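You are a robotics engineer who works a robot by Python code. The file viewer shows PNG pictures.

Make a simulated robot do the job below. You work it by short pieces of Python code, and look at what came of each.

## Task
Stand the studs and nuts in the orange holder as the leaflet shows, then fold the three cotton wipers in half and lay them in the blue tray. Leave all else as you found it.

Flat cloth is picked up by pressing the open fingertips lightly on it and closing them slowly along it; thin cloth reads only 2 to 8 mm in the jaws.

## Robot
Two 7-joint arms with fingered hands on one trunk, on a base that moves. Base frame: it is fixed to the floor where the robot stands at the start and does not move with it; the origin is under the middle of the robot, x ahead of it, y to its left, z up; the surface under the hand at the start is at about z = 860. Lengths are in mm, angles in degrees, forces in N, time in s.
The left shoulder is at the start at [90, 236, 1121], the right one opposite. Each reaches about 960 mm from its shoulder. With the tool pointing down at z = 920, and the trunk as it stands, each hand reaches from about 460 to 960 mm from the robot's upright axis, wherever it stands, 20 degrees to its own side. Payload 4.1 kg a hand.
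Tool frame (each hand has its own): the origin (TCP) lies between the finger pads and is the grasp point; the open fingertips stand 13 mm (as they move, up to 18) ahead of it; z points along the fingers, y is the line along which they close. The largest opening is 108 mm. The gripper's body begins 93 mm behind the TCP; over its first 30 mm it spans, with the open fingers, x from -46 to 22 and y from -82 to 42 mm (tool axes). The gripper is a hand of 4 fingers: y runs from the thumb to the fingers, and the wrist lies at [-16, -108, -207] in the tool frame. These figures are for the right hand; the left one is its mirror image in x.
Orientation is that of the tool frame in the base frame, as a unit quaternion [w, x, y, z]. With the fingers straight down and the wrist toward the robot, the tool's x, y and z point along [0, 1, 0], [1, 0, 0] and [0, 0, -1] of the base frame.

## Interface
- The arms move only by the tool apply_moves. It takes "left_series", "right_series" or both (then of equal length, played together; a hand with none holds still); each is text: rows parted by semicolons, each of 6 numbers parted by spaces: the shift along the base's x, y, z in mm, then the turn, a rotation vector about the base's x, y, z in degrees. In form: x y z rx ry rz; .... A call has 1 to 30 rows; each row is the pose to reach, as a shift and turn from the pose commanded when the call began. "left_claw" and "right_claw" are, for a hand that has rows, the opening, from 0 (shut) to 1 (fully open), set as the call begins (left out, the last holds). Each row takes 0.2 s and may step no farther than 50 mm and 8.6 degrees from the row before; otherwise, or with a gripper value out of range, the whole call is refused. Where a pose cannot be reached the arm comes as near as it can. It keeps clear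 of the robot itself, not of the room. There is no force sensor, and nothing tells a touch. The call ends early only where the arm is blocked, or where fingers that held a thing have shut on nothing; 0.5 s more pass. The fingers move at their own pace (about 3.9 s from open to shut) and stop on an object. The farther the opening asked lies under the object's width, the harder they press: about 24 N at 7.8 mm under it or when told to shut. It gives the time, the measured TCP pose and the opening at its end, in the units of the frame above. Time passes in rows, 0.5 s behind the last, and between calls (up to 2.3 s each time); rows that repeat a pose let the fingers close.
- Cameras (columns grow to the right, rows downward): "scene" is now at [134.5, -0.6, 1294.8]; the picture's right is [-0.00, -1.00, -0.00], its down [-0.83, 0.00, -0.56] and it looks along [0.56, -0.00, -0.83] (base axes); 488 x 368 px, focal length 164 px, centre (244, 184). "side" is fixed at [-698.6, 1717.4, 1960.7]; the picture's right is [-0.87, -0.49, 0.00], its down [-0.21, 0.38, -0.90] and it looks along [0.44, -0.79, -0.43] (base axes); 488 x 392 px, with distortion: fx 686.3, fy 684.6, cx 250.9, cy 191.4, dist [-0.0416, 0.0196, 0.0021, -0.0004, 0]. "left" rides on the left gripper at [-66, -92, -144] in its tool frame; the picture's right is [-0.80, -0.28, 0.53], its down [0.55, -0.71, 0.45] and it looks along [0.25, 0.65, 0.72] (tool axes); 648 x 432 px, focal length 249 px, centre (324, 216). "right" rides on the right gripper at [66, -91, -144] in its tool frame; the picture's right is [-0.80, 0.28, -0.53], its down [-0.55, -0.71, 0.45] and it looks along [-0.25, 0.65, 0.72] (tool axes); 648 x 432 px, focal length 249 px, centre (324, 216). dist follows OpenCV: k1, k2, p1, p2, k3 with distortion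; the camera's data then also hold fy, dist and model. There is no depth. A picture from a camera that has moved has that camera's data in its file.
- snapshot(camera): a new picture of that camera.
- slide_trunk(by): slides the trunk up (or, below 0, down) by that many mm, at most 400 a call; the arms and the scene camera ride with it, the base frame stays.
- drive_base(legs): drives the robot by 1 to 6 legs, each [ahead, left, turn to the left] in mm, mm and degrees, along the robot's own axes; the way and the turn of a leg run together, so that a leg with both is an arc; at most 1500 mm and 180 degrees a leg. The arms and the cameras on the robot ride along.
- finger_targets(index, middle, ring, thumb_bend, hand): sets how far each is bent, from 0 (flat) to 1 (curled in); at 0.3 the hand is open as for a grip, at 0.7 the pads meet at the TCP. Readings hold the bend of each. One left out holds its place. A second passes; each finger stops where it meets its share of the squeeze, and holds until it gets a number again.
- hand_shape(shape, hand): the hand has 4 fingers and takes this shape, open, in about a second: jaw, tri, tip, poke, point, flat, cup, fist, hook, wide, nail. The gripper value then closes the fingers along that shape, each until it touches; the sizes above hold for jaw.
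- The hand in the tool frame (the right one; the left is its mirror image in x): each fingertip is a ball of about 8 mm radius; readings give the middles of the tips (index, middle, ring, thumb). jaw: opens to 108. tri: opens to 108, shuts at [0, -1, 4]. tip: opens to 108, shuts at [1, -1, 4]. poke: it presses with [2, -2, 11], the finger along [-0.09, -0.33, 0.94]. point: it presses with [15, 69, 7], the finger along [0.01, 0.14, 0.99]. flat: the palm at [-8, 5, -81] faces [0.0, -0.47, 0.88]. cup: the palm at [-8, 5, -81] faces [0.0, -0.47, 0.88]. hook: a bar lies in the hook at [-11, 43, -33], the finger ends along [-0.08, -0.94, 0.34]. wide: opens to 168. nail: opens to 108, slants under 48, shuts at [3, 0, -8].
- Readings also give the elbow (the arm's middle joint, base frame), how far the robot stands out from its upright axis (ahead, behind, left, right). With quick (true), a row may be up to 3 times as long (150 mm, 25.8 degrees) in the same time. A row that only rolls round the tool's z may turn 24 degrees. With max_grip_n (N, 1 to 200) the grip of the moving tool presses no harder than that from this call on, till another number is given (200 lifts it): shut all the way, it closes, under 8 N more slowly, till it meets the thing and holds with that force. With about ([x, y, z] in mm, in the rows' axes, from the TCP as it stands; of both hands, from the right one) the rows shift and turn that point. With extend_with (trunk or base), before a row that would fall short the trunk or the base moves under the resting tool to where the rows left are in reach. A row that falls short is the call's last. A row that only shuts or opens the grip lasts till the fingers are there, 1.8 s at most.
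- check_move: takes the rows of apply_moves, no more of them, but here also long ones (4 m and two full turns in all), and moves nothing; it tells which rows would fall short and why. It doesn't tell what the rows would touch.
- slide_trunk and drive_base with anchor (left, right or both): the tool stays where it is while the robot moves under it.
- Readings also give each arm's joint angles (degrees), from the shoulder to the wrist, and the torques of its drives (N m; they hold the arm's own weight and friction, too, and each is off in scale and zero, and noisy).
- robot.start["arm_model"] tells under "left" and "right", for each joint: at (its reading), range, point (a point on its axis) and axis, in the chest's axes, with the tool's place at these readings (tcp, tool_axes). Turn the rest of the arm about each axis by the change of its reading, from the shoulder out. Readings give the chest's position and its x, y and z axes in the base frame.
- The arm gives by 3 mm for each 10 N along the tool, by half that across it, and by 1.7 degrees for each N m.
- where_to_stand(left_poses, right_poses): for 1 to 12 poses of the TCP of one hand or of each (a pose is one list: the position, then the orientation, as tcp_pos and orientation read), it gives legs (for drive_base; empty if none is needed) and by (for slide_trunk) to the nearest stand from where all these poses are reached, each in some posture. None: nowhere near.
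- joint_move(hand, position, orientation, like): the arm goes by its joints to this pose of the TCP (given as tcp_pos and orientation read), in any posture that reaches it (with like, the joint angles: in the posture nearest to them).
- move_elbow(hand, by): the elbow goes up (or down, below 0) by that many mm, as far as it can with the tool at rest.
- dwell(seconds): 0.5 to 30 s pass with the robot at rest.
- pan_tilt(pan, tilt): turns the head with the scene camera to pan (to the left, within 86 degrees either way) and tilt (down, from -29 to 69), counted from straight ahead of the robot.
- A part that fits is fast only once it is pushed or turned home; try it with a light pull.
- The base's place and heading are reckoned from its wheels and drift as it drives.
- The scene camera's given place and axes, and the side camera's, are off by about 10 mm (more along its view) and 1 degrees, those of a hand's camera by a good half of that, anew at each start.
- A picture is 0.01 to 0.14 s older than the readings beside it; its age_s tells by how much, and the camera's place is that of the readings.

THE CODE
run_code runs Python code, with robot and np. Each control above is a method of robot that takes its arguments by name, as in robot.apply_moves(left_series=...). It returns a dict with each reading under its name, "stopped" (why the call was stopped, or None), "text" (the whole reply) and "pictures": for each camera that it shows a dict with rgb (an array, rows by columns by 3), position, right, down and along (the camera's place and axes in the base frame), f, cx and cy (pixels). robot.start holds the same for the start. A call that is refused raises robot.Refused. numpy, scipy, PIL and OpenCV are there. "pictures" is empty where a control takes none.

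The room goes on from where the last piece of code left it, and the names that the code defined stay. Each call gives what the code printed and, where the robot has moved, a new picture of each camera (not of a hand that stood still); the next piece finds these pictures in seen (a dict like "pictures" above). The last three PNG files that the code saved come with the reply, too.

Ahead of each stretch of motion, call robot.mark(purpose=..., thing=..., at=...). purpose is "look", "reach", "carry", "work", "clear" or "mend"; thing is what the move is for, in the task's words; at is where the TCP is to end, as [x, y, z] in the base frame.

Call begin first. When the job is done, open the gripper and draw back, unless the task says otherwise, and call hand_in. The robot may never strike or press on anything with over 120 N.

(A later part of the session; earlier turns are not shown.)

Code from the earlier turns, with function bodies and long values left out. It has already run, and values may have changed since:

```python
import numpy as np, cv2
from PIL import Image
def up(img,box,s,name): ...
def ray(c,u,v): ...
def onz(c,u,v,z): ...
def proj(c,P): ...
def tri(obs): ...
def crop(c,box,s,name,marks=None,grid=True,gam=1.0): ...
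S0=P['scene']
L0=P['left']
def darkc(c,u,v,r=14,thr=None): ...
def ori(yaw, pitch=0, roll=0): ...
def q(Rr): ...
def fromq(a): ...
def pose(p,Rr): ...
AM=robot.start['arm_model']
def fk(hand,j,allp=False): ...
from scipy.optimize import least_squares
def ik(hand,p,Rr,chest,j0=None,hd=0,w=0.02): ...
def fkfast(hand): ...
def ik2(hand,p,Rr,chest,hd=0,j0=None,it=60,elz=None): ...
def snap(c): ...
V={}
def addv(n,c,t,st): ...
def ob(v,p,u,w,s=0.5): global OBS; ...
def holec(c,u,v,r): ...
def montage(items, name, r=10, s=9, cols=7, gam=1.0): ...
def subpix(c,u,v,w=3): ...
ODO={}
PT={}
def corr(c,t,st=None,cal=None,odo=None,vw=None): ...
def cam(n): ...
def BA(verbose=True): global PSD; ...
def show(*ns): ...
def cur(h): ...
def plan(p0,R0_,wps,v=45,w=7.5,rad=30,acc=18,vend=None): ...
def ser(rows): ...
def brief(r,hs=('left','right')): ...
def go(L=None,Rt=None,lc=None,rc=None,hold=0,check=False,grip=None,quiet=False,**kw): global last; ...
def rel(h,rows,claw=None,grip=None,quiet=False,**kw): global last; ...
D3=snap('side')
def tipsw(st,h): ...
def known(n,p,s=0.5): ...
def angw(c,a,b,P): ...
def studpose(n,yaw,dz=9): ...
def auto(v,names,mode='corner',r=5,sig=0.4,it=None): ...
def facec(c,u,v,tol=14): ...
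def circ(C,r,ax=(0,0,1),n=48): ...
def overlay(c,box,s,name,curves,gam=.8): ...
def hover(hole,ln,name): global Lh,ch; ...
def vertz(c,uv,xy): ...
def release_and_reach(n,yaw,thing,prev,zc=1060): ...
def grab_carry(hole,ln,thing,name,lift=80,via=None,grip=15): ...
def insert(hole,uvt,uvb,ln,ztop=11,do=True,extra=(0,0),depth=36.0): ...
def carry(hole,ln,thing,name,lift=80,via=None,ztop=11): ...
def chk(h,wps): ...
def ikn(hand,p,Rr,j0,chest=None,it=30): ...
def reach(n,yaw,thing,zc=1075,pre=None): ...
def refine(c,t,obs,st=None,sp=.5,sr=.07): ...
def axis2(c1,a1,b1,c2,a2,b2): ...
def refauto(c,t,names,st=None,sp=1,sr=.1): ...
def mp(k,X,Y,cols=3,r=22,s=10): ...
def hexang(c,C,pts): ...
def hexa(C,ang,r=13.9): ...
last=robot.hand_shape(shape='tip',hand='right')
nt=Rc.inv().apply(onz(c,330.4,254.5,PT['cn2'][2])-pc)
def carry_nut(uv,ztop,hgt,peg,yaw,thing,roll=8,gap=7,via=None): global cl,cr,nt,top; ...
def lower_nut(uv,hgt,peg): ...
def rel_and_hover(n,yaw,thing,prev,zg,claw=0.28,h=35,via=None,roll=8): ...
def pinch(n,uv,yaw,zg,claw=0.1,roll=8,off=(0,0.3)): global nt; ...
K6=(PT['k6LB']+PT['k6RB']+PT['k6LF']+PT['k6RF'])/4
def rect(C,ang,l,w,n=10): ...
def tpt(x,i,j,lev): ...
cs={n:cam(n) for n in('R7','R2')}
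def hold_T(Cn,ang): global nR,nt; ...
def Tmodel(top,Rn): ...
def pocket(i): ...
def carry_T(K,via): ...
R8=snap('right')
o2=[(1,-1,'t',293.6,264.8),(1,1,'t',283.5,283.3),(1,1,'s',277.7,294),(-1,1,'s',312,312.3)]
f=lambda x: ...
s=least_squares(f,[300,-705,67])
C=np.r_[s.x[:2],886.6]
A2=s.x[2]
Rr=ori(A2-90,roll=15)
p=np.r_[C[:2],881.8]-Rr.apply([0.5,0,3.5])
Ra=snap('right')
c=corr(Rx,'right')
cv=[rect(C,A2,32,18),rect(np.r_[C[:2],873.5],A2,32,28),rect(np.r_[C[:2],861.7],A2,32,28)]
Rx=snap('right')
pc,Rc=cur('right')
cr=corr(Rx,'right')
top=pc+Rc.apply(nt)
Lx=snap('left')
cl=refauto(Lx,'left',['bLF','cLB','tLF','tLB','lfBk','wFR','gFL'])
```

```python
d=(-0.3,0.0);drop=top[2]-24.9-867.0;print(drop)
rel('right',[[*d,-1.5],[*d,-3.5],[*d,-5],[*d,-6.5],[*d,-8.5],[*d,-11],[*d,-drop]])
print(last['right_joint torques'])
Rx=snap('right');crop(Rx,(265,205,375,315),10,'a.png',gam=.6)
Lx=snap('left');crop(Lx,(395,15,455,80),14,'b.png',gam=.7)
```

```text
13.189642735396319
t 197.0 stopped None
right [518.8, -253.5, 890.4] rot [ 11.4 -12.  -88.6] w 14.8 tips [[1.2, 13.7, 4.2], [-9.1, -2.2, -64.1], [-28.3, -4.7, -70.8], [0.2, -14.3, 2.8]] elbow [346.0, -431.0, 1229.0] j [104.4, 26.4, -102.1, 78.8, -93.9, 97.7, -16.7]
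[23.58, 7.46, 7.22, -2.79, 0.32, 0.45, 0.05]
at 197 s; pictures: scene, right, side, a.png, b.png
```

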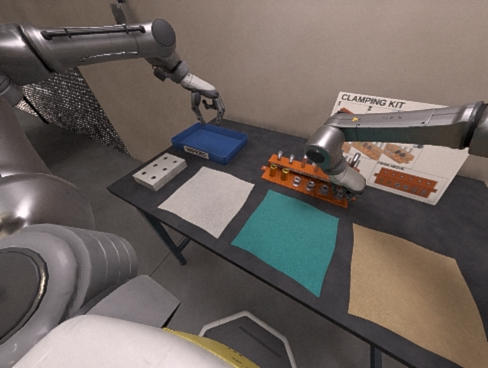

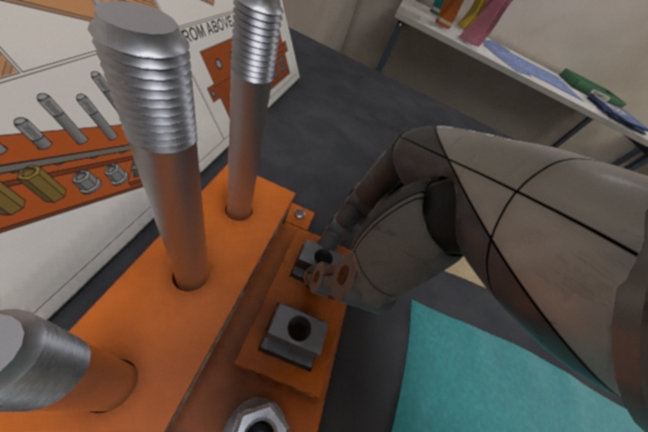

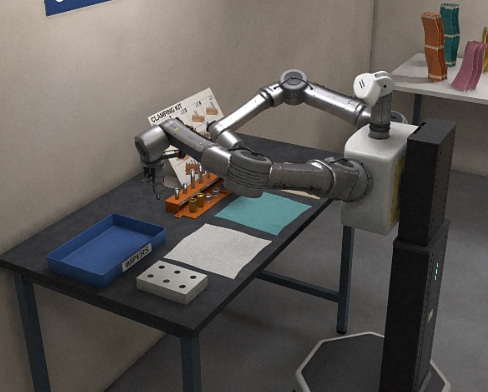

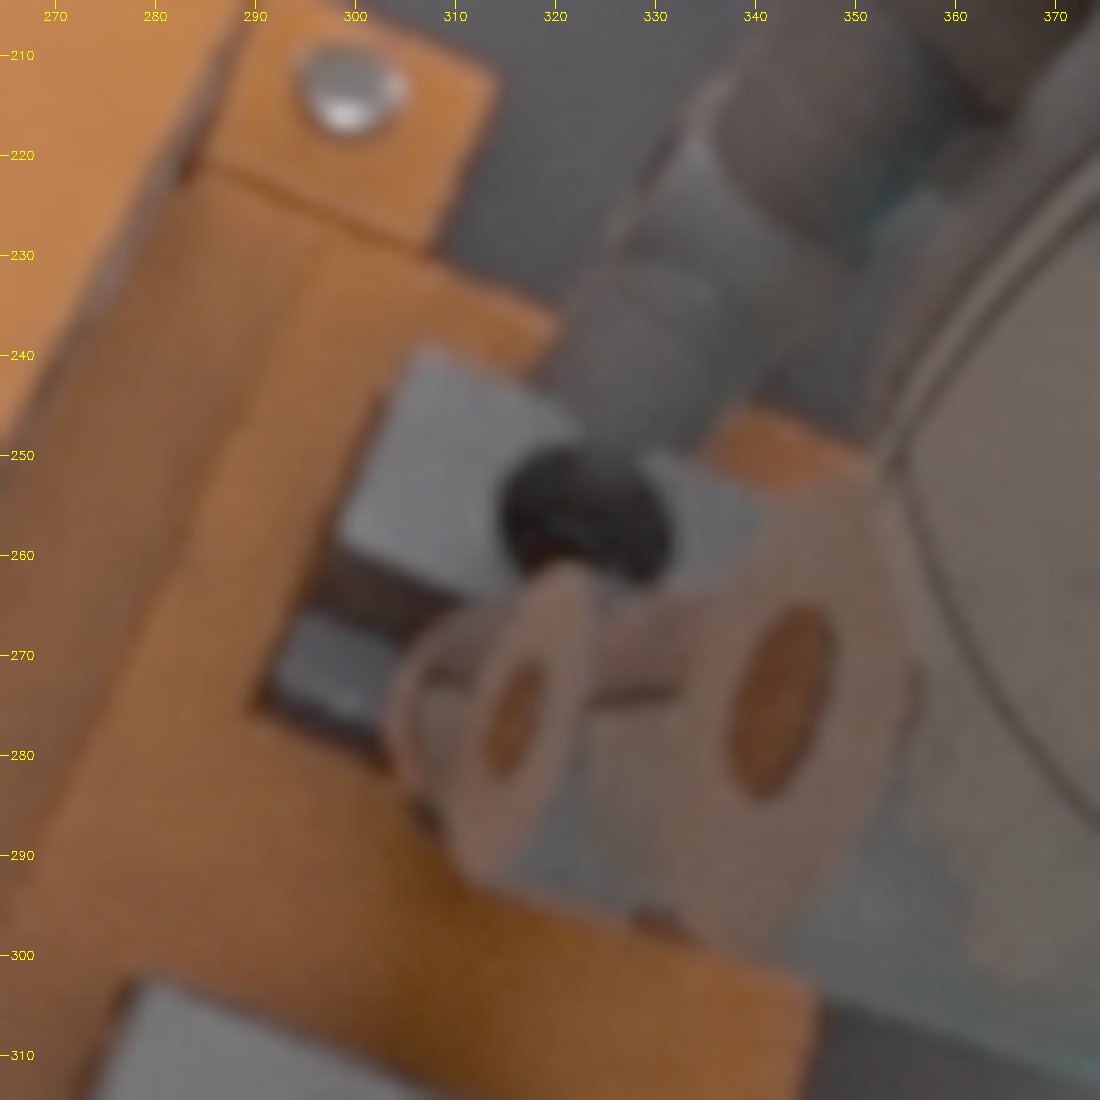

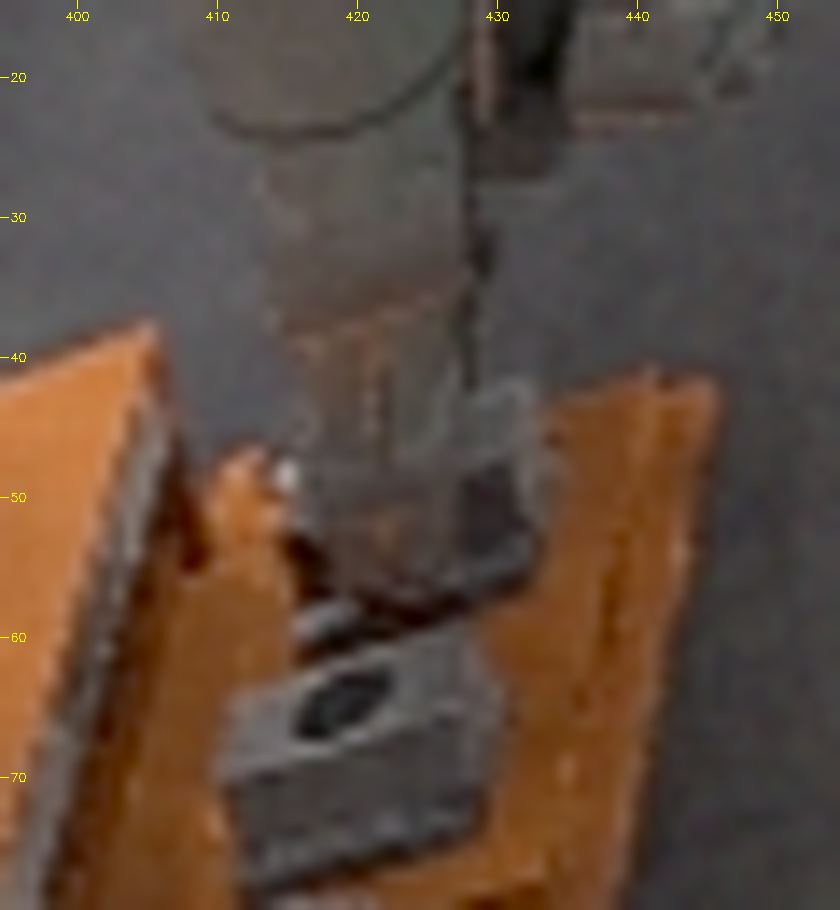

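```python
for n in ['wFL','wFR','wNL','wNR','gFL','gFR','gNL','gNR','yFL','yFR','yNL']: print(n,PT[n].round(1),end='; ')
crop(S0,(75,110,210,185),10,'a.png',gam=.7)
crop(L0,(250,200,540,432),4,'b.png',gam=.7)
crop(D3,(35,200,180,300),9,'c.png',gam=.7)
```

```text
wFL [432.9 287.5 863.2]; wFR [439.9  38.1 863.1]; wNL [181.4 284.4 863.2]; wNR [187.1  34.2 863.3]; gFL [444.  -21.3 863.1]; gFR [ 433.  -270.8  863.2]; gNL [192.3  -7.  863. ]; gNR [ 180.7 -257.   863.3]; yFL [ 435.5 -310.6  863.8]; yFR [ 445.9 -560.1  863.3]; yNL [ 182.3 -318.3  863.3];
at 197 s; pictures: a.png, b.png, c.png
```

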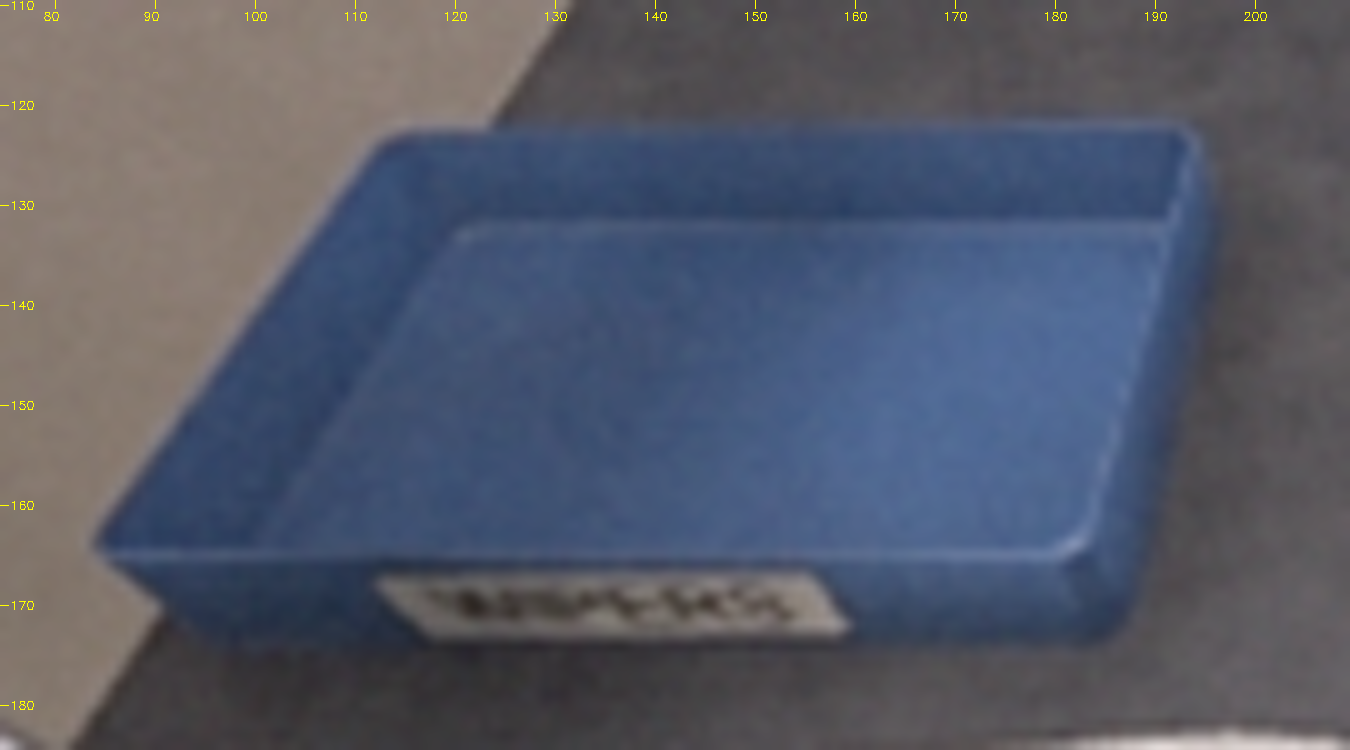

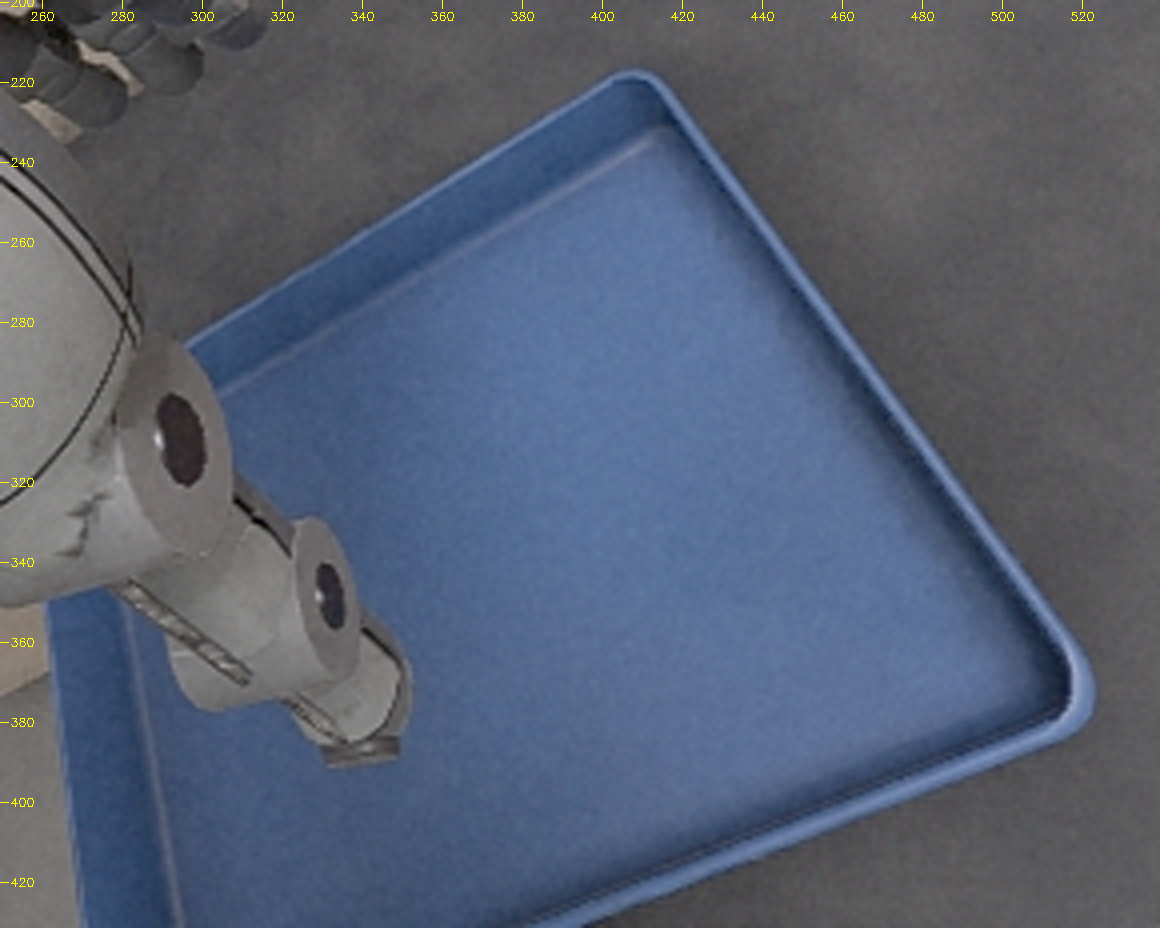

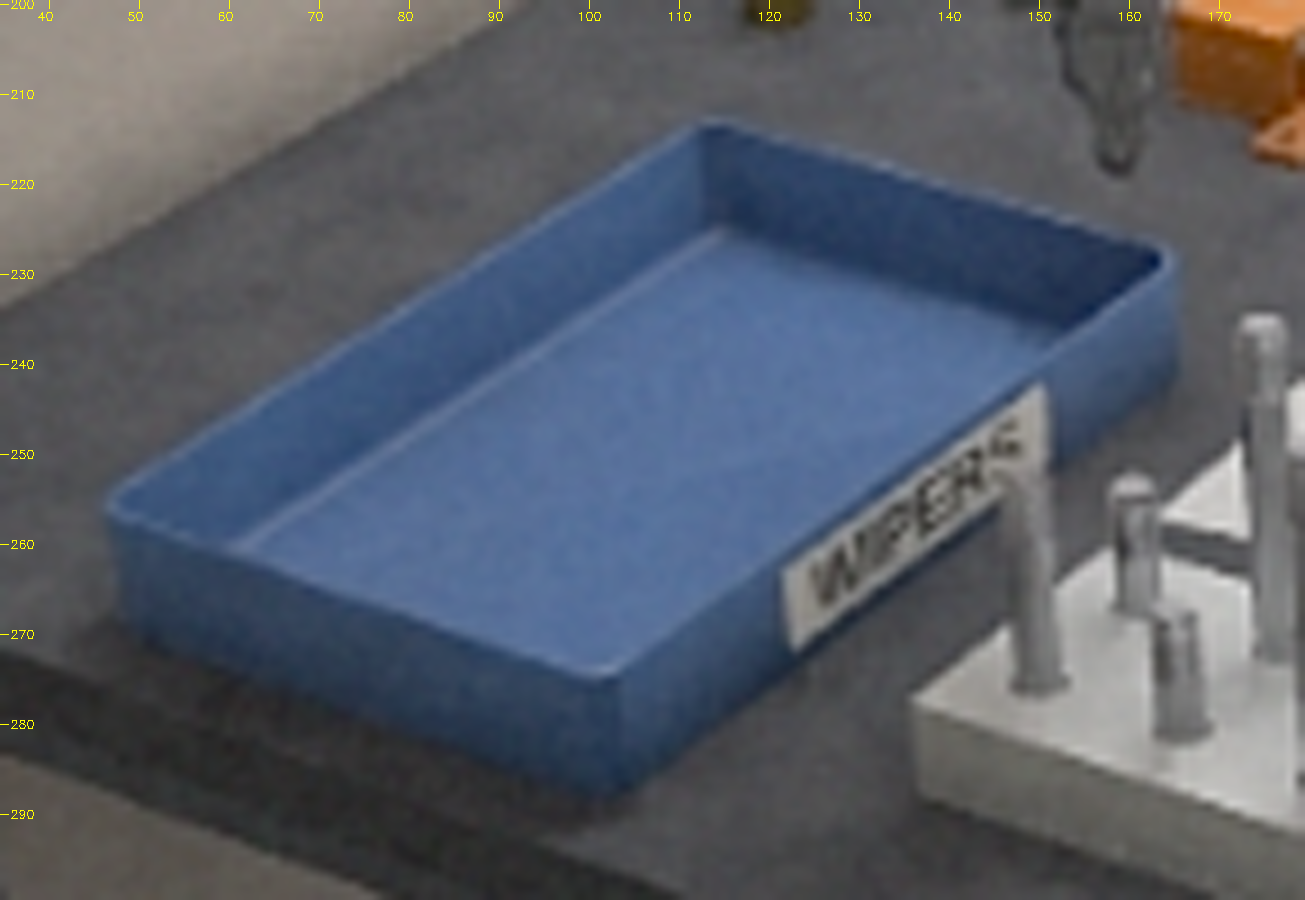

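```python
robot.mark(purpose="clear",thing="second T-nut",at=[470,-290,985])
rel('right',[[0,0,0]],claw=0.26)
p0,R0=cur('right')
go(Rt=[(p0+[0,0,40],R0),(p0+[-25,-25,65],R0),(np.array([465,-295,985]),R0)],rad=15)
```

```text
t 198.7 stopped None
right [518.8, -253.4, 890.4] rot [ 11.4 -12.  -88.6] w 27.9 tips [[0.7, 22.0, 3.5], [-9.7, -4.3, -52.2], [-27.0, -7.6, -60.0], [-1.1, -21.3, 3.3]] elbow [346.0, -431.0, 1229.0] j [104.4, 26.5, -102.1, 78.8, -93.9, 97.6, -16.8]
t 200.8 stopped None
right [465.0, -295.9, 984.0] rot [ 11.5 -12.1 -88.6] w 27.9 tips [[0.7, 22.0, 3.5], [-9.4, -5.3, -51.0], [-27.0, -7.6, -60.0], [-1.1, -21.3, 3.3]] elbow [309.0, -483.0, 1314.0] j [115.2, 37.7, -103.3, 94.6, -86.0, 99.7, -14.3]
at 201 s; pictures: scene, right, side
```

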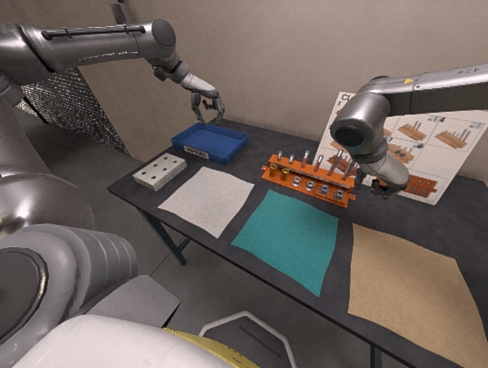

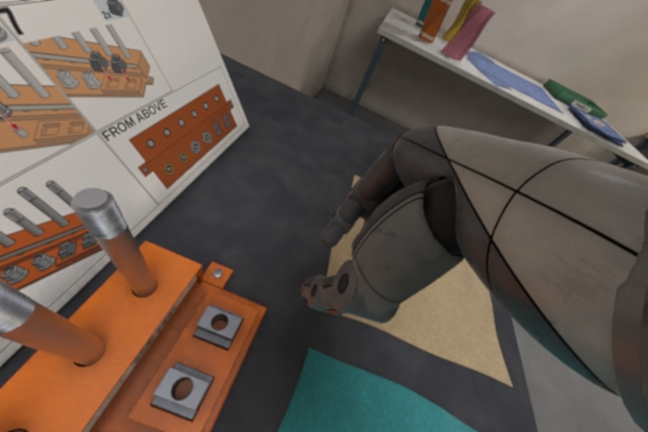

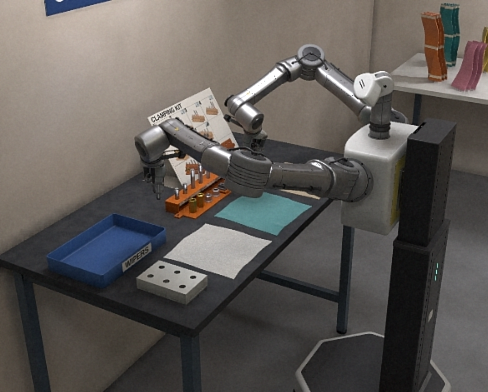

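```python
print(V.keys(), {k:(v[1],v[2]) for k,v in V.items()}); print(ODO)
S0,D3,L0=cam('S0'),cam('D3'),cam('L0')
T={}
T['NL']=tri([(S0,84,164.5),(D3,102,275)])
T['NR']=tri([(S0,182,164.5),(D3,165,228),(L0,518,377)])
T['FR']=tri([(S0,193.5,122),(D3,113,213),(L0,409,217)])
T['FL']=tri([(S0,113,123),(D3,46.5,256)])
T['fFR']=tri([(D3,114.5,225),(L0,414,232)])
for k,v in T.items(): print(k,v[0].round(1),v[1])
sc=corr(seen['scene'],'scene'); sd=corr(seen['side'],'side')
crop(sc,(150,100,270,190),8,'a.png',marks=proj(sc,[v[0] for v in T.values()]))
crop(sd,(35,195,185,300),6,'b.png',marks=proj(sd,[v[0] for v in T.values()]))
rr=corr(seen['right'],'right'); crop(rr,(120,230,300,432),4,'c.png')
```

```text
dict_keys(['S0', 'S1', 'L0', 'R0', 'D0', 'S2', 'L2', 'R2', 'L3', 'S3', 'D3', 'L4', 'L6', 'L8', 'Lh2', 'Lh3', 'Sx', 'Lh4', 'Lh5', 'Lh6', 'D2', 'R3', 'R5', 'R6', 'R7', 'R8']) {'S0': ('scene', 0), 'S1': ('scene', 0), 'L0': ('left', 0), 'R0': ('right', 0), 'D0': ('side', 1), 'S2': ('scene', 1), 'L2': ('left', 1), 'R2': ('right', 1), 'L3': ('left', 1), 'S3': ('scene', 1), 'D3': ('side', 1), 'L4': ('left', 1), 'L6': ('left', 1), 'L8': ('left', 1), 'Lh2': ('left', 1), 'Lh3': ('left', 1), 'Sx': ('scene', 1), 'Lh4': ('left', 1), 'Lh5': ('left', 1), 'Lh6': ('left', 1), 'D2': ('side', 1), 'R3': ('right', 1), 'R5': ('right', 1), 'R6': ('right', 1), 'R7': ('right', 1), 'R8': ('right', 1)}
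{0: array([1.94, 1.28, 0.01])}
NL [478.4 512.  910.7] [array([0.2, 0.6]), array([-0.4, -0.5])]
NR [482.7 204.8 911.2] [array([-0.7, -0. ]), array([-0.3,  0.3]), array([ 3.2, -0.9])]
FR [693.8 205.  912.6] [array([-0.1,  0.3]), array([-0.1, -0.2]), array([ 0.1, -0.3])]
FL [687.7 515.7 912. ] [array([0.1, 0.3]), array([-0.2, -0.3])]
fFR [688.4 210.8 871.3] [array([-0.4, -0.2]), array([0.8, 0.5])]
at 201 s; pictures: a.png, b.png, c.png
```

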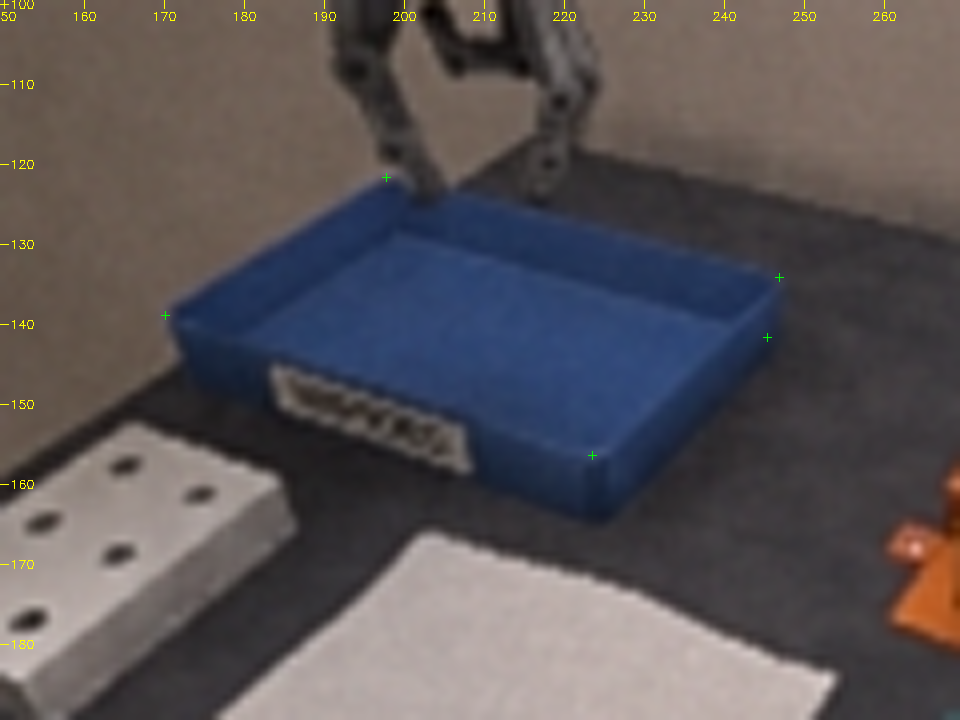

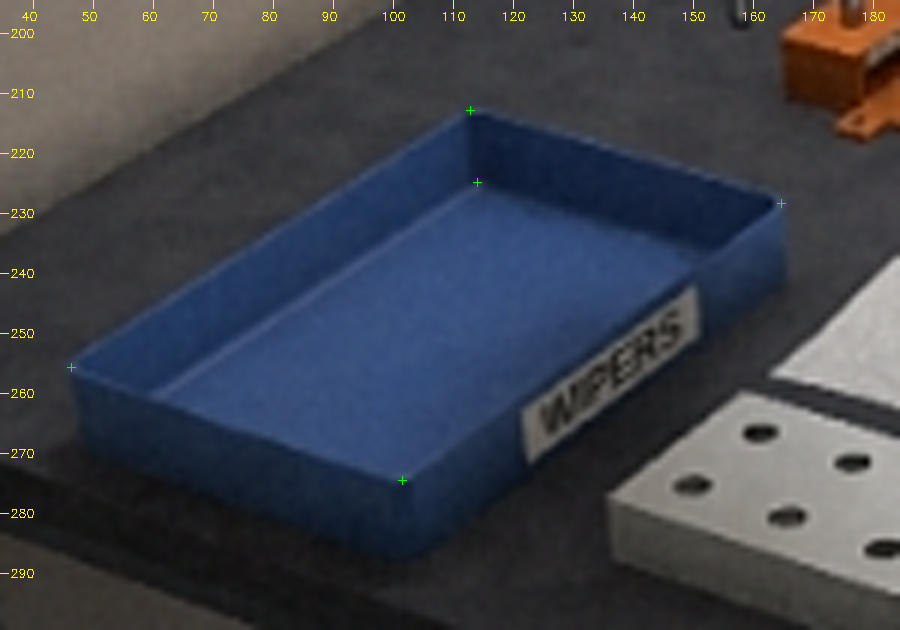

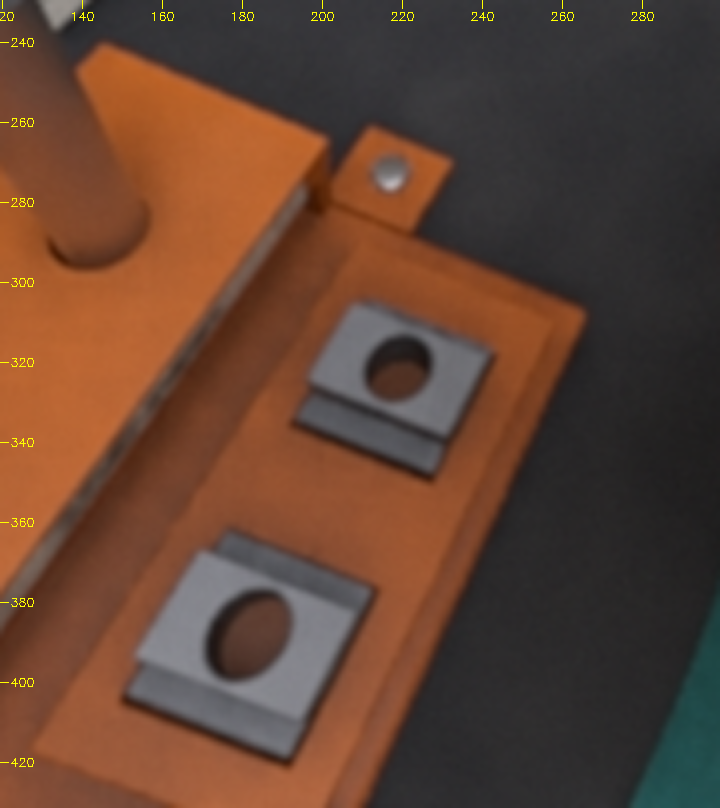

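```python
print({h:(AM[h]['at'],AM[h]['range']) for h in AM})
print(robot.start['left_joint angles'],robot.start['right_joint angles'],robot.start['chest position'],robot.start['left_tcp_pos'],robot.start['right_tcp_pos'],robot.start['left_orientation'],robot.start['left_elbow'])
jl=last['left_joint angles'];jr=last['right_joint angles']
for cz in (1108,1200):
  print('chest z',cz)
  for dx in (480,540,600,700,800,860):
    s=''
    for dy in (-200,-100,0,100,200):
        o=[]
        for h,sg,j0 in (('left',1,jl),('right',-1,jr)):
            j,e,m,el=ik2(h,[dx,dy+sg*100,872],ori(-sg*5),[0,0,cz],j0=j0)
            o.append('%3.0f/%3.0f'%(e,m))
        s+=' | '+' '.join(o)
    print(dx,s)
```

```text
{'left': ([64.32, 71.17, -27.34, 129.23, 74.7, -101.21, 64.15], [[-66.0, 170.0], [-23.0, 147.0], [-147.0, 147.0], [2.0, 144.0], [-164.0, 164.0], [-115.0, 115.0], [-172.0, 172.0]]), 'right': ([66.56, 84.36, -35.95, 104.65, -98.63, 83.48, -143.12], [[-66.0, 170.0], [-23.0, 147.0], [-147.0, 147.0], [2.0, 144.0], [-164.0, 164.0], [-115.0, 115.0], [-172.0, 172.0]])}
[64.3, 71.2, -27.3, 129.2, 74.7, -101.2, 64.2] [66.6, 84.4, -35.9, 104.6, -98.6, 83.5, -143.1] [4.1, -0.3, 1108.8] [575.8, 278.3, 1109.9] [583.0, -338.7, 1086.9] [0.0, 0.707, 0.707, 0.0] [315.0, 546.0, 1136.0]
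chest z 1108
480  |   0/ 16   0/ 13 |   0/  4   0/ 10 |  30/  0   0/ 14 |  58/  0   0/ 23 |  31/  0   0/ 36
540  |   0/ 25   0/ 24 |   0/ 14   0/ 21 |   0/  7   0/ 24 |   0/  4   0/ 32 |   0/  6   0/ 45
600  |   0/ 34   0/ 36 |   0/ 24   0/ 33 |   0/ 17   0/ 36 |   0/ 15   0/ 43 |   0/ 16   0/ 47
700  |   0/ 46   0/ 33 |   0/ 43   0/ 45 |   0/ 36   0/ 46 |   0/ 34   0/ 48 |   0/ 35   0/ 44
800  |   0/ 37   0/ 11 |   0/ 48   0/ 26 |   0/ 48   0/ 36 |   0/ 47   0/ 40 |   0/ 47   0/ 33
860  |  11/ 23  24/  0 |   0/ 42   0/  9 |   0/ 47   0/ 17 |   0/ 46   0/ 18 |   0/ 46 198/  0
chest z 1200
480  |   0/ 22   0/ 15 |   0/ 11   0/ 12 |   0/  4   0/ 16 |   0/  2   0/ 26 |   0/  5   0/ 38
540  |   0/ 30   0/ 26 |   0/ 20   0/ 23 |   0/ 13   0/ 27 |   0/ 11   0/ 35 |   0/ 13   0/ 41
600  |   0/ 40   0/ 37 |   0/ 29   0/ 33 |   0/ 23   0/ 34 |   0/ 21   0/ 39 |   0/ 23   0/ 42
700  |   0/ 42   0/ 41 |   0/ 49   0/ 42 |   0/ 42   0/ 43 |   0/ 39   0/ 45 |   0/ 41   0/ 40
800  |   0/ 32   0/ 11 |   0/ 47   0/ 29 |   0/ 50   0/ 39 |   0/ 49   0/ 42 |   0/ 47   0/ 26
860  |  25/ 23  48/  0 |   0/ 36   0/  7 |   0/ 48   0/ 15 |   0/ 47   0/ 10 |   0/ 46  55/  0
at 201 s; pictures: none, as the robot has not moved
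```

```python
TRAY=dict(x0=481,x1=691,y0=205,y1=514,z=912)
for k in ('NL','NR','FR','FL'): PT['T'+k]=T[k][0]
robot.mark(purpose="reach",thing="tan wiper",at=[319,-538,873])
last=robot.hand_shape(shape='tri',hand='right')
last=robot.drive_base(legs=[[-113,-93,0]])
last=robot.pan_tilt(pan=0,tilt=48)
print(last['text'])
```

```text
t: 205.2
left_tcp_pos: [357.8, 146.6, 1059.3]
left_orientation: [0.003, 0.939, 0.344, 0.001]
left_grip_width: 29.1
left_shape: tri
left_bend: [0.59, 0.59, 0.95, 0.6]
left_fingertips: [[-9.8, 22.1, 4.1], [10.0, 22.6, 3.9], [26.6, -7.8, -59.4], [1.3, -23.8, 2.7]]
left_joint angles: [105.8, 97.1, -96.2, 102.3, 128.5, -58.5, -30.9]
left_joint torques: [21.22, -0.98, 6.72, -1.63, -0.59, 0.73, -0.03]
left_elbow: [-44.0, 289.0, 1268.0]
right_tcp_pos: [353.3, -389.4, 984.1]
right_orientation: [0.002, 0.991, 0.008, 0.131]
right_grip_width: 104.3
right_shape: tri
right_bend: [0.31, 0.3, 0.95, 0.31]
right_fingertips: [[9.5, 60.5, 3.0], [-9.2, 61.5, 3.8], [-27.0, -7.6, -60.0], [-7.0, -60.8, 1.3]]
right_joint angles: [115.2, 37.7, -103.3, 94.5, -86.0, 99.7, -14.3]
right_joint torques: [21.14, 6.69, 6.76, -3.07, 0.29, 0.55, 0.1]
right_elbow: [197.0, -576.0, 1314.0]
trunk travel left (down, up): [-616.0, 324.0]
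robot x, y, heading: [-230.5, -291.5, 0.0]
stands out: [650.0, 290.0, 660.0, 360.0]
chest position: [-225.4, -288.5, 1108.8]
chest axes: [[1.0, 0.0011, -0.004], [-0.0011, 1.0, -0.0018], [0.004, 0.0018, 1.0]]
head pan, tilt: [0.0, 48.0]
at 205 s; pictures: scene, right, left, side
```

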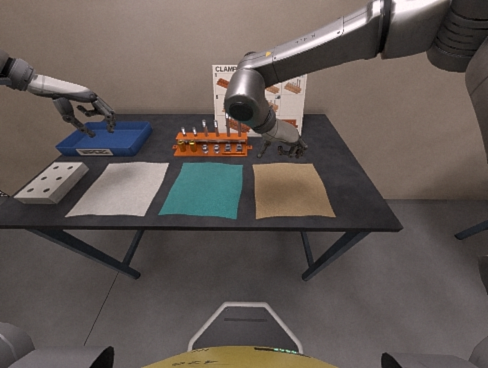

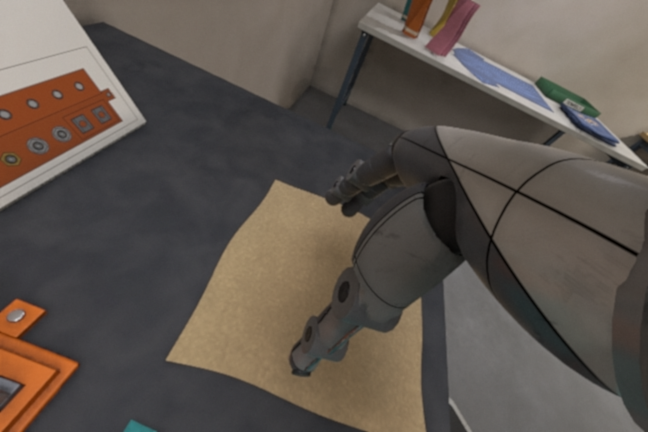

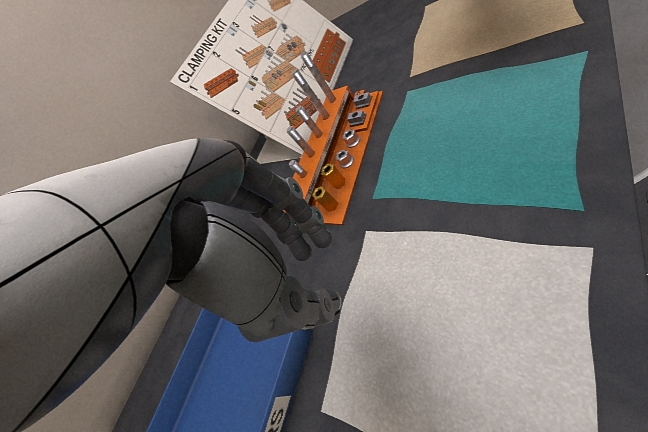

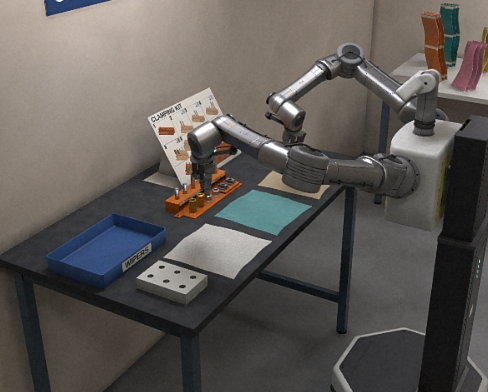

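```python
import matplotlib
matplotlib.use('Agg')
import matplotlib.pyplot as plt
P2={k:seen[k] for k in ('scene','left','right','side')}
def ortho(c,x0,x1,y0,y1,z=863,s=2):
    X,Y=np.meshgrid(np.arange(x1,x0,-1/s),np.arange(y1,y0,-1/s),indexing='ij')
    uv=proj(c,np.c_[X.ravel(),Y.ravel(),np.full(X.size,z)]).reshape(*X.shape,2).astype(np.float32)
    return cv2.remap(c['rgb'],uv[...,0],uv[...,1],cv2.INTER_CUBIC)
def orthoshow(cs,box,name,z=863,s=1.2,marks=None,ncol=1,gam=.8):
    x0,x1,y0,y1=box;ims=[]
    for c in cs:
        im=ortho(c,*box,z=z,s=s);im=(255*(im/255.)**gam).astype(np.uint8).copy()
        for x in range(int(np.ceil(x0/50))*50,int(x1),50):
            v=int((x1-x)*s);cv2.line(im,(0,v),(8,v),(255,255,0),1);cv2.putText(im,str(x),(10,v+4),0,.4,(255,255,0),1)
        for y in range(int(np.ceil(y0/50))*50,int(y1),50):
            u=int((y1-y)*s);cv2.line(im,(u,0),(u,8),(255,255,0),1);cv2.putText(im,str(y),(u-14,20),0,.4,(255,255,0),1)
        if marks is not None:
            for m in marks: cv2.drawMarker(im,(int(round((y1-m[1])*s)),int(round((x1-m[0])*s))),(255,0,0),cv2.MARKER_CROSS,9,1)
        ims.append(im)
    while len(ims)%ncol: ims.append(np.zeros_like(ims[0]))
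    Image.fromarray(np.vstack([np.hstack(ims[i:i+ncol]) for i in range(0,len(ims),ncol)])).save(name)
print([k for k in PT])
mk=[PT[k] for k in PT if k[0] in 'wgy' and len(k)==3]
cs=[corr(P2[k],k) for k in ('scene','left','right')]
orthoshow(cs,(150,480,-600,320),'a.png',marks=mk,s=1.3)
```

```text
Traceback (most recent call last):
  File "code89", line 1, in <module>
    import matplotlib
ModuleNotFoundError: No module named 'matplotlib'
at 205 s; pictures: none, as the robot has not moved
```

```python
P2={k:snap(k) for k in ('scene','left','right','side')}
def ortho(c,x0,x1,y0,y1,z=863,s=2):
    X,Y=np.meshgrid(np.arange(x1,x0,-1/s),np.arange(y1,y0,-1/s),indexing='ij')
    uv=proj(c,np.c_[X.ravel(),Y.ravel(),np.full(X.size,z)]).reshape(*X.shape,2).astype(np.float32)
    return cv2.remap(c['rgb'],uv[...,0],uv[...,1],cv2.INTER_CUBIC)
def orthoshow(cs,box,name,z=863,s=1.2,marks=None,ncol=1,gam=.8):
    x0,x1,y0,y1=box;ims=[]
    for c in cs:
        im=ortho(c,*box,z=z,s=s);im=(255*(im/255.)**gam).astype(np.uint8).copy()
        for x in range(int(np.ceil(x0/50))*50,int(x1),50):
            v=int((x1-x)*s);cv2.line(im,(0,v),(8,v),(255,255,0),1);cv2.putText(im,str(x),(10,v+4),0,.4,(255,255,0),1)
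        for y in range(int(np.ceil(y0/50))*50,int(y1),50):
            u=int((y1-y)*s);cv2.line(im,(u,0),(u,8),(255,255,0),1);cv2.putText(im,str(y),(u-14,20),0,.4,(255,255,0),1)
        if marks is not None:
            for m in marks: cv2.drawMarker(im,(int(round((y1-m[1])*s)),int(round((x1-m[0])*s))),(255,0,0),cv2.MARKER_CROSS,9,1)
        ims.append(im)
    while len(ims)%ncol: ims.append(np.zeros_like(ims[0]))
    Image.fromarray(np.vstack([np.hstack(ims[i:i+ncol]) for i in range(0,len(ims),ncol)])).save(name)
print([k for k in PT])
mk=[PT[k] for k in PT if k[0] in 'wgy' and len(k)==3]
cs=[corr(P2[k],k) for k in ('scene','left','right')]
orthoshow(cs,(150,480,-600,320),'a.png',marks=mk,s=1.3)
```

```text
['BFL', 'BFR', 'BNL', 'BNR', 'BNRb', 'LMR', 'LNL', 'MFL', 'MNR', 'SFR', 'SML', 'bLF', 'bRF', 'cLB', 'cLF', 'cRB', 'cRF', 'gFL', 'gFR', 'gNL', 'gNR', 'h1', 'h2', 'h3', 'h4', 'h5', 'h6', 'k5LB', 'k5LF', 'k5RB', 'k5RF', 'k6LB', 'k6LF', 'k6RB', 'k6RF', 'lfBL', 'lfBR', 'lfBk', 'lfTL', 'lfTR', 'p1', 'p2', 'p3', 'p4', 'tLB', 'tLF', 'tRB', 'tRF', 'wFL', 'wFR', 'wNL', 'wNR', 'yFL', 'yFR', 'yNL', 'i3', 'm3', 't3', 'cn1', 'cn2', 'f1', 'f2', 't1', 't2', 'i5', 'TNL', 'TNR', 'TFR', 'TFL']
at 205 s; pictures: a.png
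```

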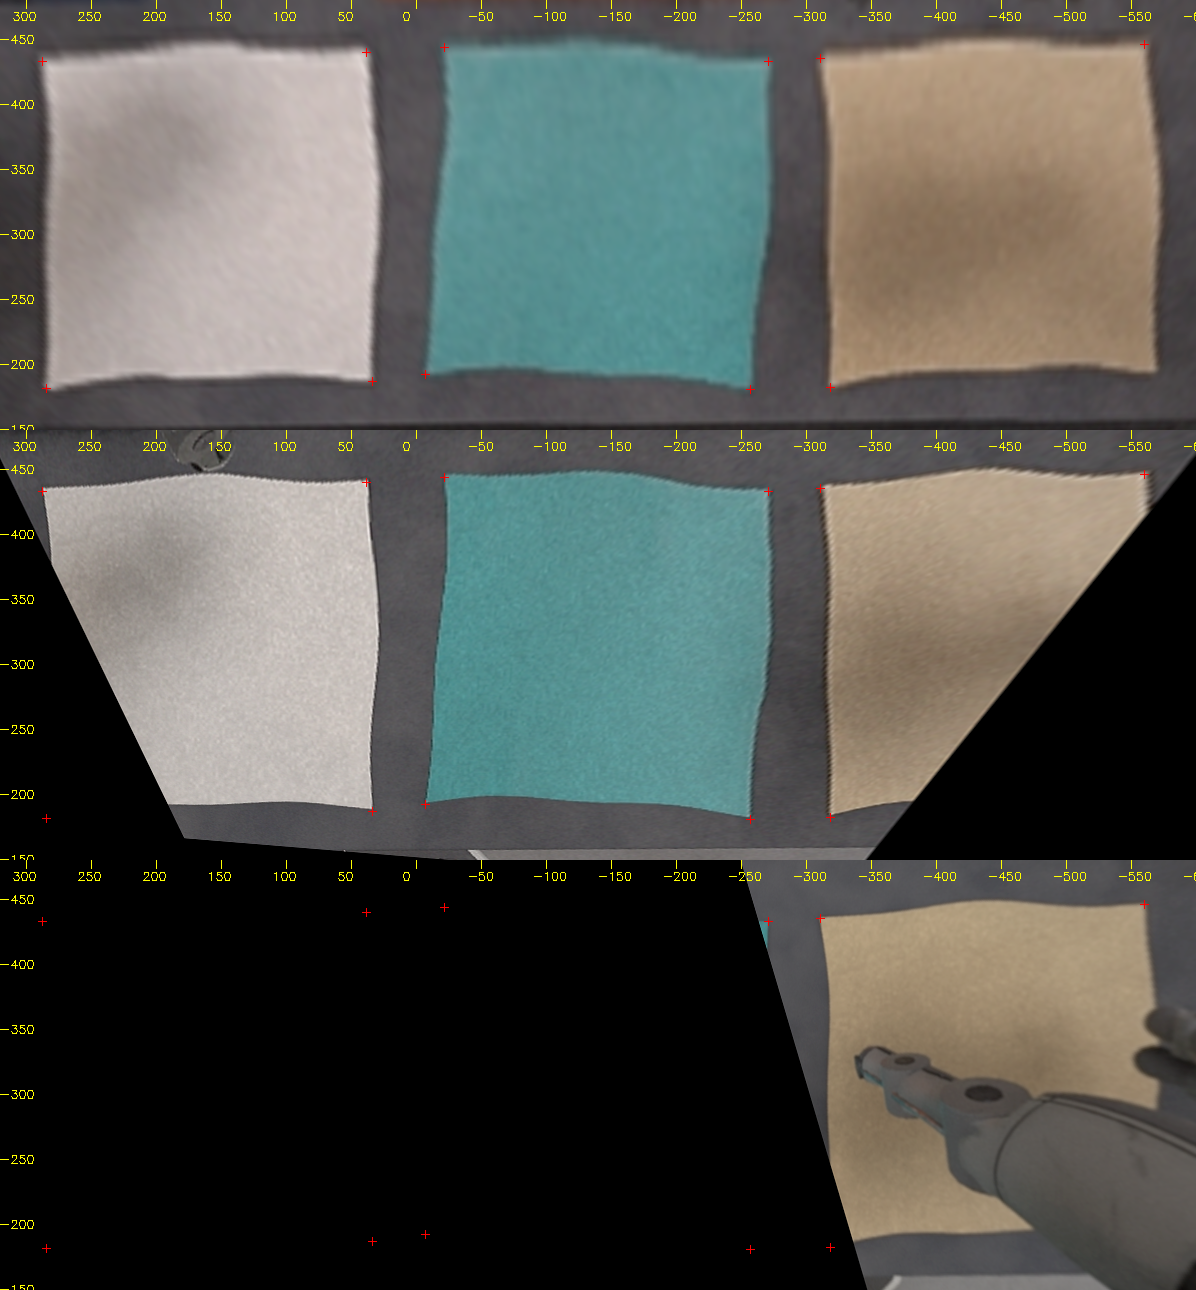

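```python
gl=np.array([312.5,-345,873.]);gr=np.array([320.5,-543,873.]);RL=ori(2.4-3);RR=ori(2.4+3)
up=np.array([0,0,1.])
go(L=[(np.array([325,-250,985.]),ori(-10)),(gl+45*up,RL),(gl+22*up,RL)],Rt=[(np.array([325,-535,960.]),ori(-5,roll=1)),(gr+45*up,RR),(gr+22*up,RR)],check=True)
ch=np.array(last['chest position'])
for h,p,Rr in (('left',gl,RL),('right',gr,RR)):
    j,e,m,el=ik2(h,p,Rr,ch,j0=last[h+'_joint angles']);print(h,j.round(),e,m,el.round())
```

```text
15 every row is in reach
left fingertips at the last pose, as now bent (base frame): [[334.0, -356.0, 891.0], [335.0, -336.0, 891.0], [305.0, -319.0, 955.0], [289.0, -345.0, 892.0]]
right fingertips at the last pose, as now bent (base frame): [[380.0, -529.0, 892.0], [383.0, -546.0, 892.0], [315.0, -571.0, 956.0], [260.0, -556.0, 894.0]]
left [  99.   32. -101.  125.   51.  -79.  123.] 2.9332614929662185e-13 19.456475103022626 [ 237.  -10. 1204.]
right [  96.   78. -104.  121. -121.   49. -107.] 2.992297222618188e-13 23.034629471872677 [  72. -822. 1243.]
at 205 s; pictures: scene, side
```

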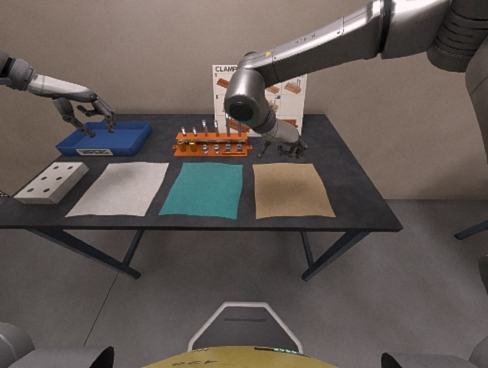

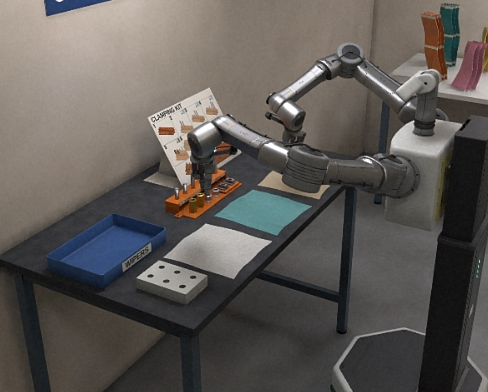

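```python
robot.mark(purpose="reach",thing="tan wiper",at=[320.5,-543,873])
go(L=[(np.array([325,-250,985.]),ori(-10)),(gl+45*up,RL),(gl+16*up,RL)],Rt=[(np.array([325,-535,960.]),ori(-5,roll=1)),(gr+45*up,RR),(gr+16*up,RR)],lc=.55,rc=.55)
print(tipsw(last,'left').round(1),tipsw(last,'right').round(1),last['left_joint torques'],last['right_joint torques'])
```

```text
t 209.3 stopped None
left [312.3, -346.0, 889.2] rot [ 0.2  0.  -0.8] w 58.0 tips [[-10.6, 36.7, 4.0], [9.3, 37.4, 4.5], [26.6, -7.8, -59.4], [3.1, -37.8, 3.2]] elbow [230.0, -13.0, 1232.1] j [103.0, 32.6, -101.7, 126.1, 53.7, -77.5, 123.6]
right [320.8, -542.6, 889.6] rot [-0.2  0.1  5.5] w 59.8 tips [[9.2, 36.8, 5.5], [-8.7, 36.8, 3.8], [-26.9, -8.0, -59.9], [-4.2, -37.7, 3.4]] elbow [70.0, -813.0, 1274.0] j [105.4, 77.9, -111.7, 121.8, -118.5, 47.0, -105.5]
[[ 348.8 -357.1  885.2]
 [ 349.8 -337.2  884.7]
 [ 304.9 -319.5  948.7]
 [ 274.5 -342.4  886. ]] [[ 356.5 -529.9  884. ]
 [ 358.3 -547.7  885.8]
 [ 315.5 -569.9  949.6]
 [ 283.7 -550.4  886.3]] [30.43, 6.16, 5.48, 0.03, -1.67, -0.21, -0.06] [16.09, 1.01, 7.79, -1.51, 0.25, -0.31, 0.07]
at 209 s; pictures: scene, right, left, side
```

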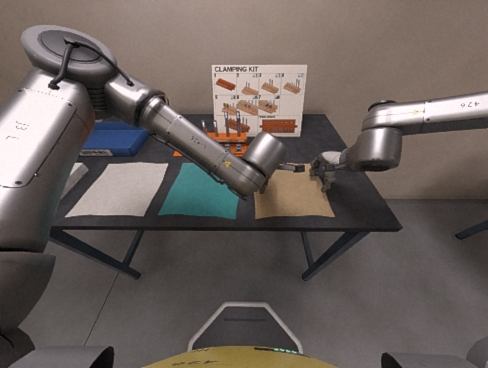

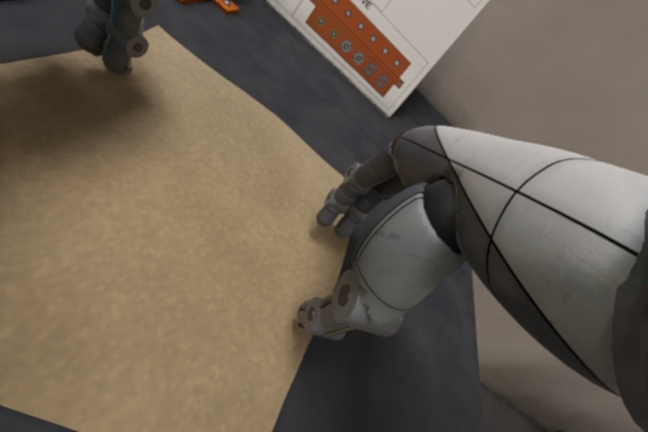

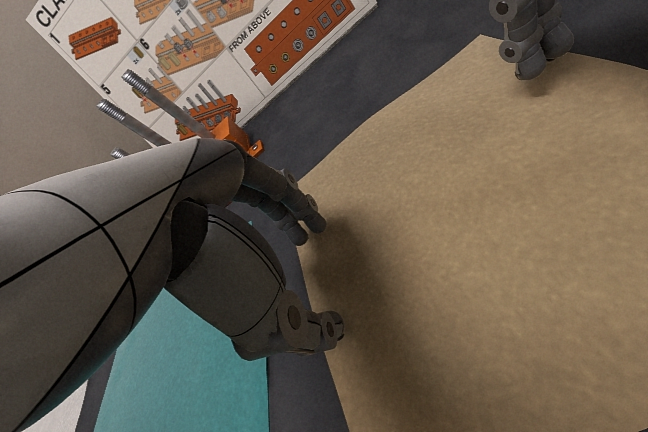

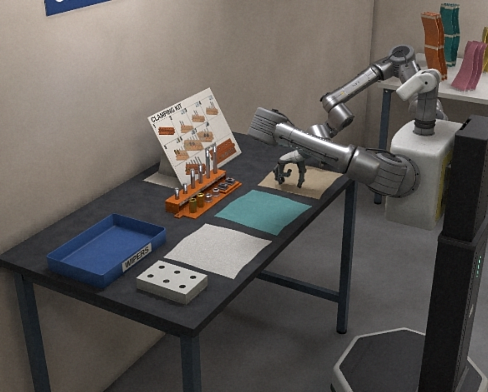

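```python
robot.mark(purpose="reach",thing="tan wiper",at=[320.5,-543,873])
def both(l,r=None,lc=None,rc=None,grip=None,quiet=False):
    global last
    r=l if r is None else r
    a=dict(left_series=ser([list(x)+[0]*(6-len(x)) for x in l]),right_series=ser([list(x)+[0]*(6-len(x)) for x in r]))
    if lc is not None: a['left_claw']=float(lc)
    if rc is not None: a['right_claw']=float(rc)
    if grip is not None: a['max_grip_n']=grip
    last=robot.apply_moves(**a)
    if not quiet or last['stopped']: brief(last)
    return last
both([[0,0,-9],[0,0,-14],[0,0,-16.5]])
print(tipsw(last,'left').round(1),tipsw(last,'right').round(1),last['left_joint torques'],last['right_joint torques'])
```

```text
t 210.1 stopped None
left [312.0, -346.1, 874.2] rot [ 0.2 -0.1 -0.8] w 58.2 tips [[-10.6, 36.7, 4.0], [9.3, 37.4, 4.5], [26.6, -7.8, -59.4], [3.1, -37.8, 3.2]] elbow [233.0, -17.0, 1223.0] j [102.1, 31.7, -103.3, 125.6, 51.7, -77.0, 124.8]
right [321.2, -542.4, 874.3] rot [-0.2  0.   5.5] w 59.9 tips [[9.2, 36.8, 5.5], [-8.7, 36.8, 3.8], [-26.9, -8.0, -59.9], [-4.2, -37.7, 3.4]] elbow [78.0, -811.0, 1266.0] j [103.3, 76.8, -111.5, 121.7, -121.5, 46.7, -103.2]
[[ 348.6 -357.2  870.2]
 [ 349.5 -337.3  869.8]
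 [ 304.5 -319.6  933.7]
 [ 274.3 -342.5  871. ]] [[ 356.9 -529.7  868.8]
 [ 358.7 -547.5  870.5]
 [ 315.8 -569.8  934.3]
 [ 284.1 -550.2  870.9]] [28.47, 5.46, 4.58, -0.07, -1.26, -0.12, -0.11] [15.09, 1.07, 6.68, -0.35, 0.32, -0.3, 0.1]
at 210 s; pictures: scene, right, left, side
```

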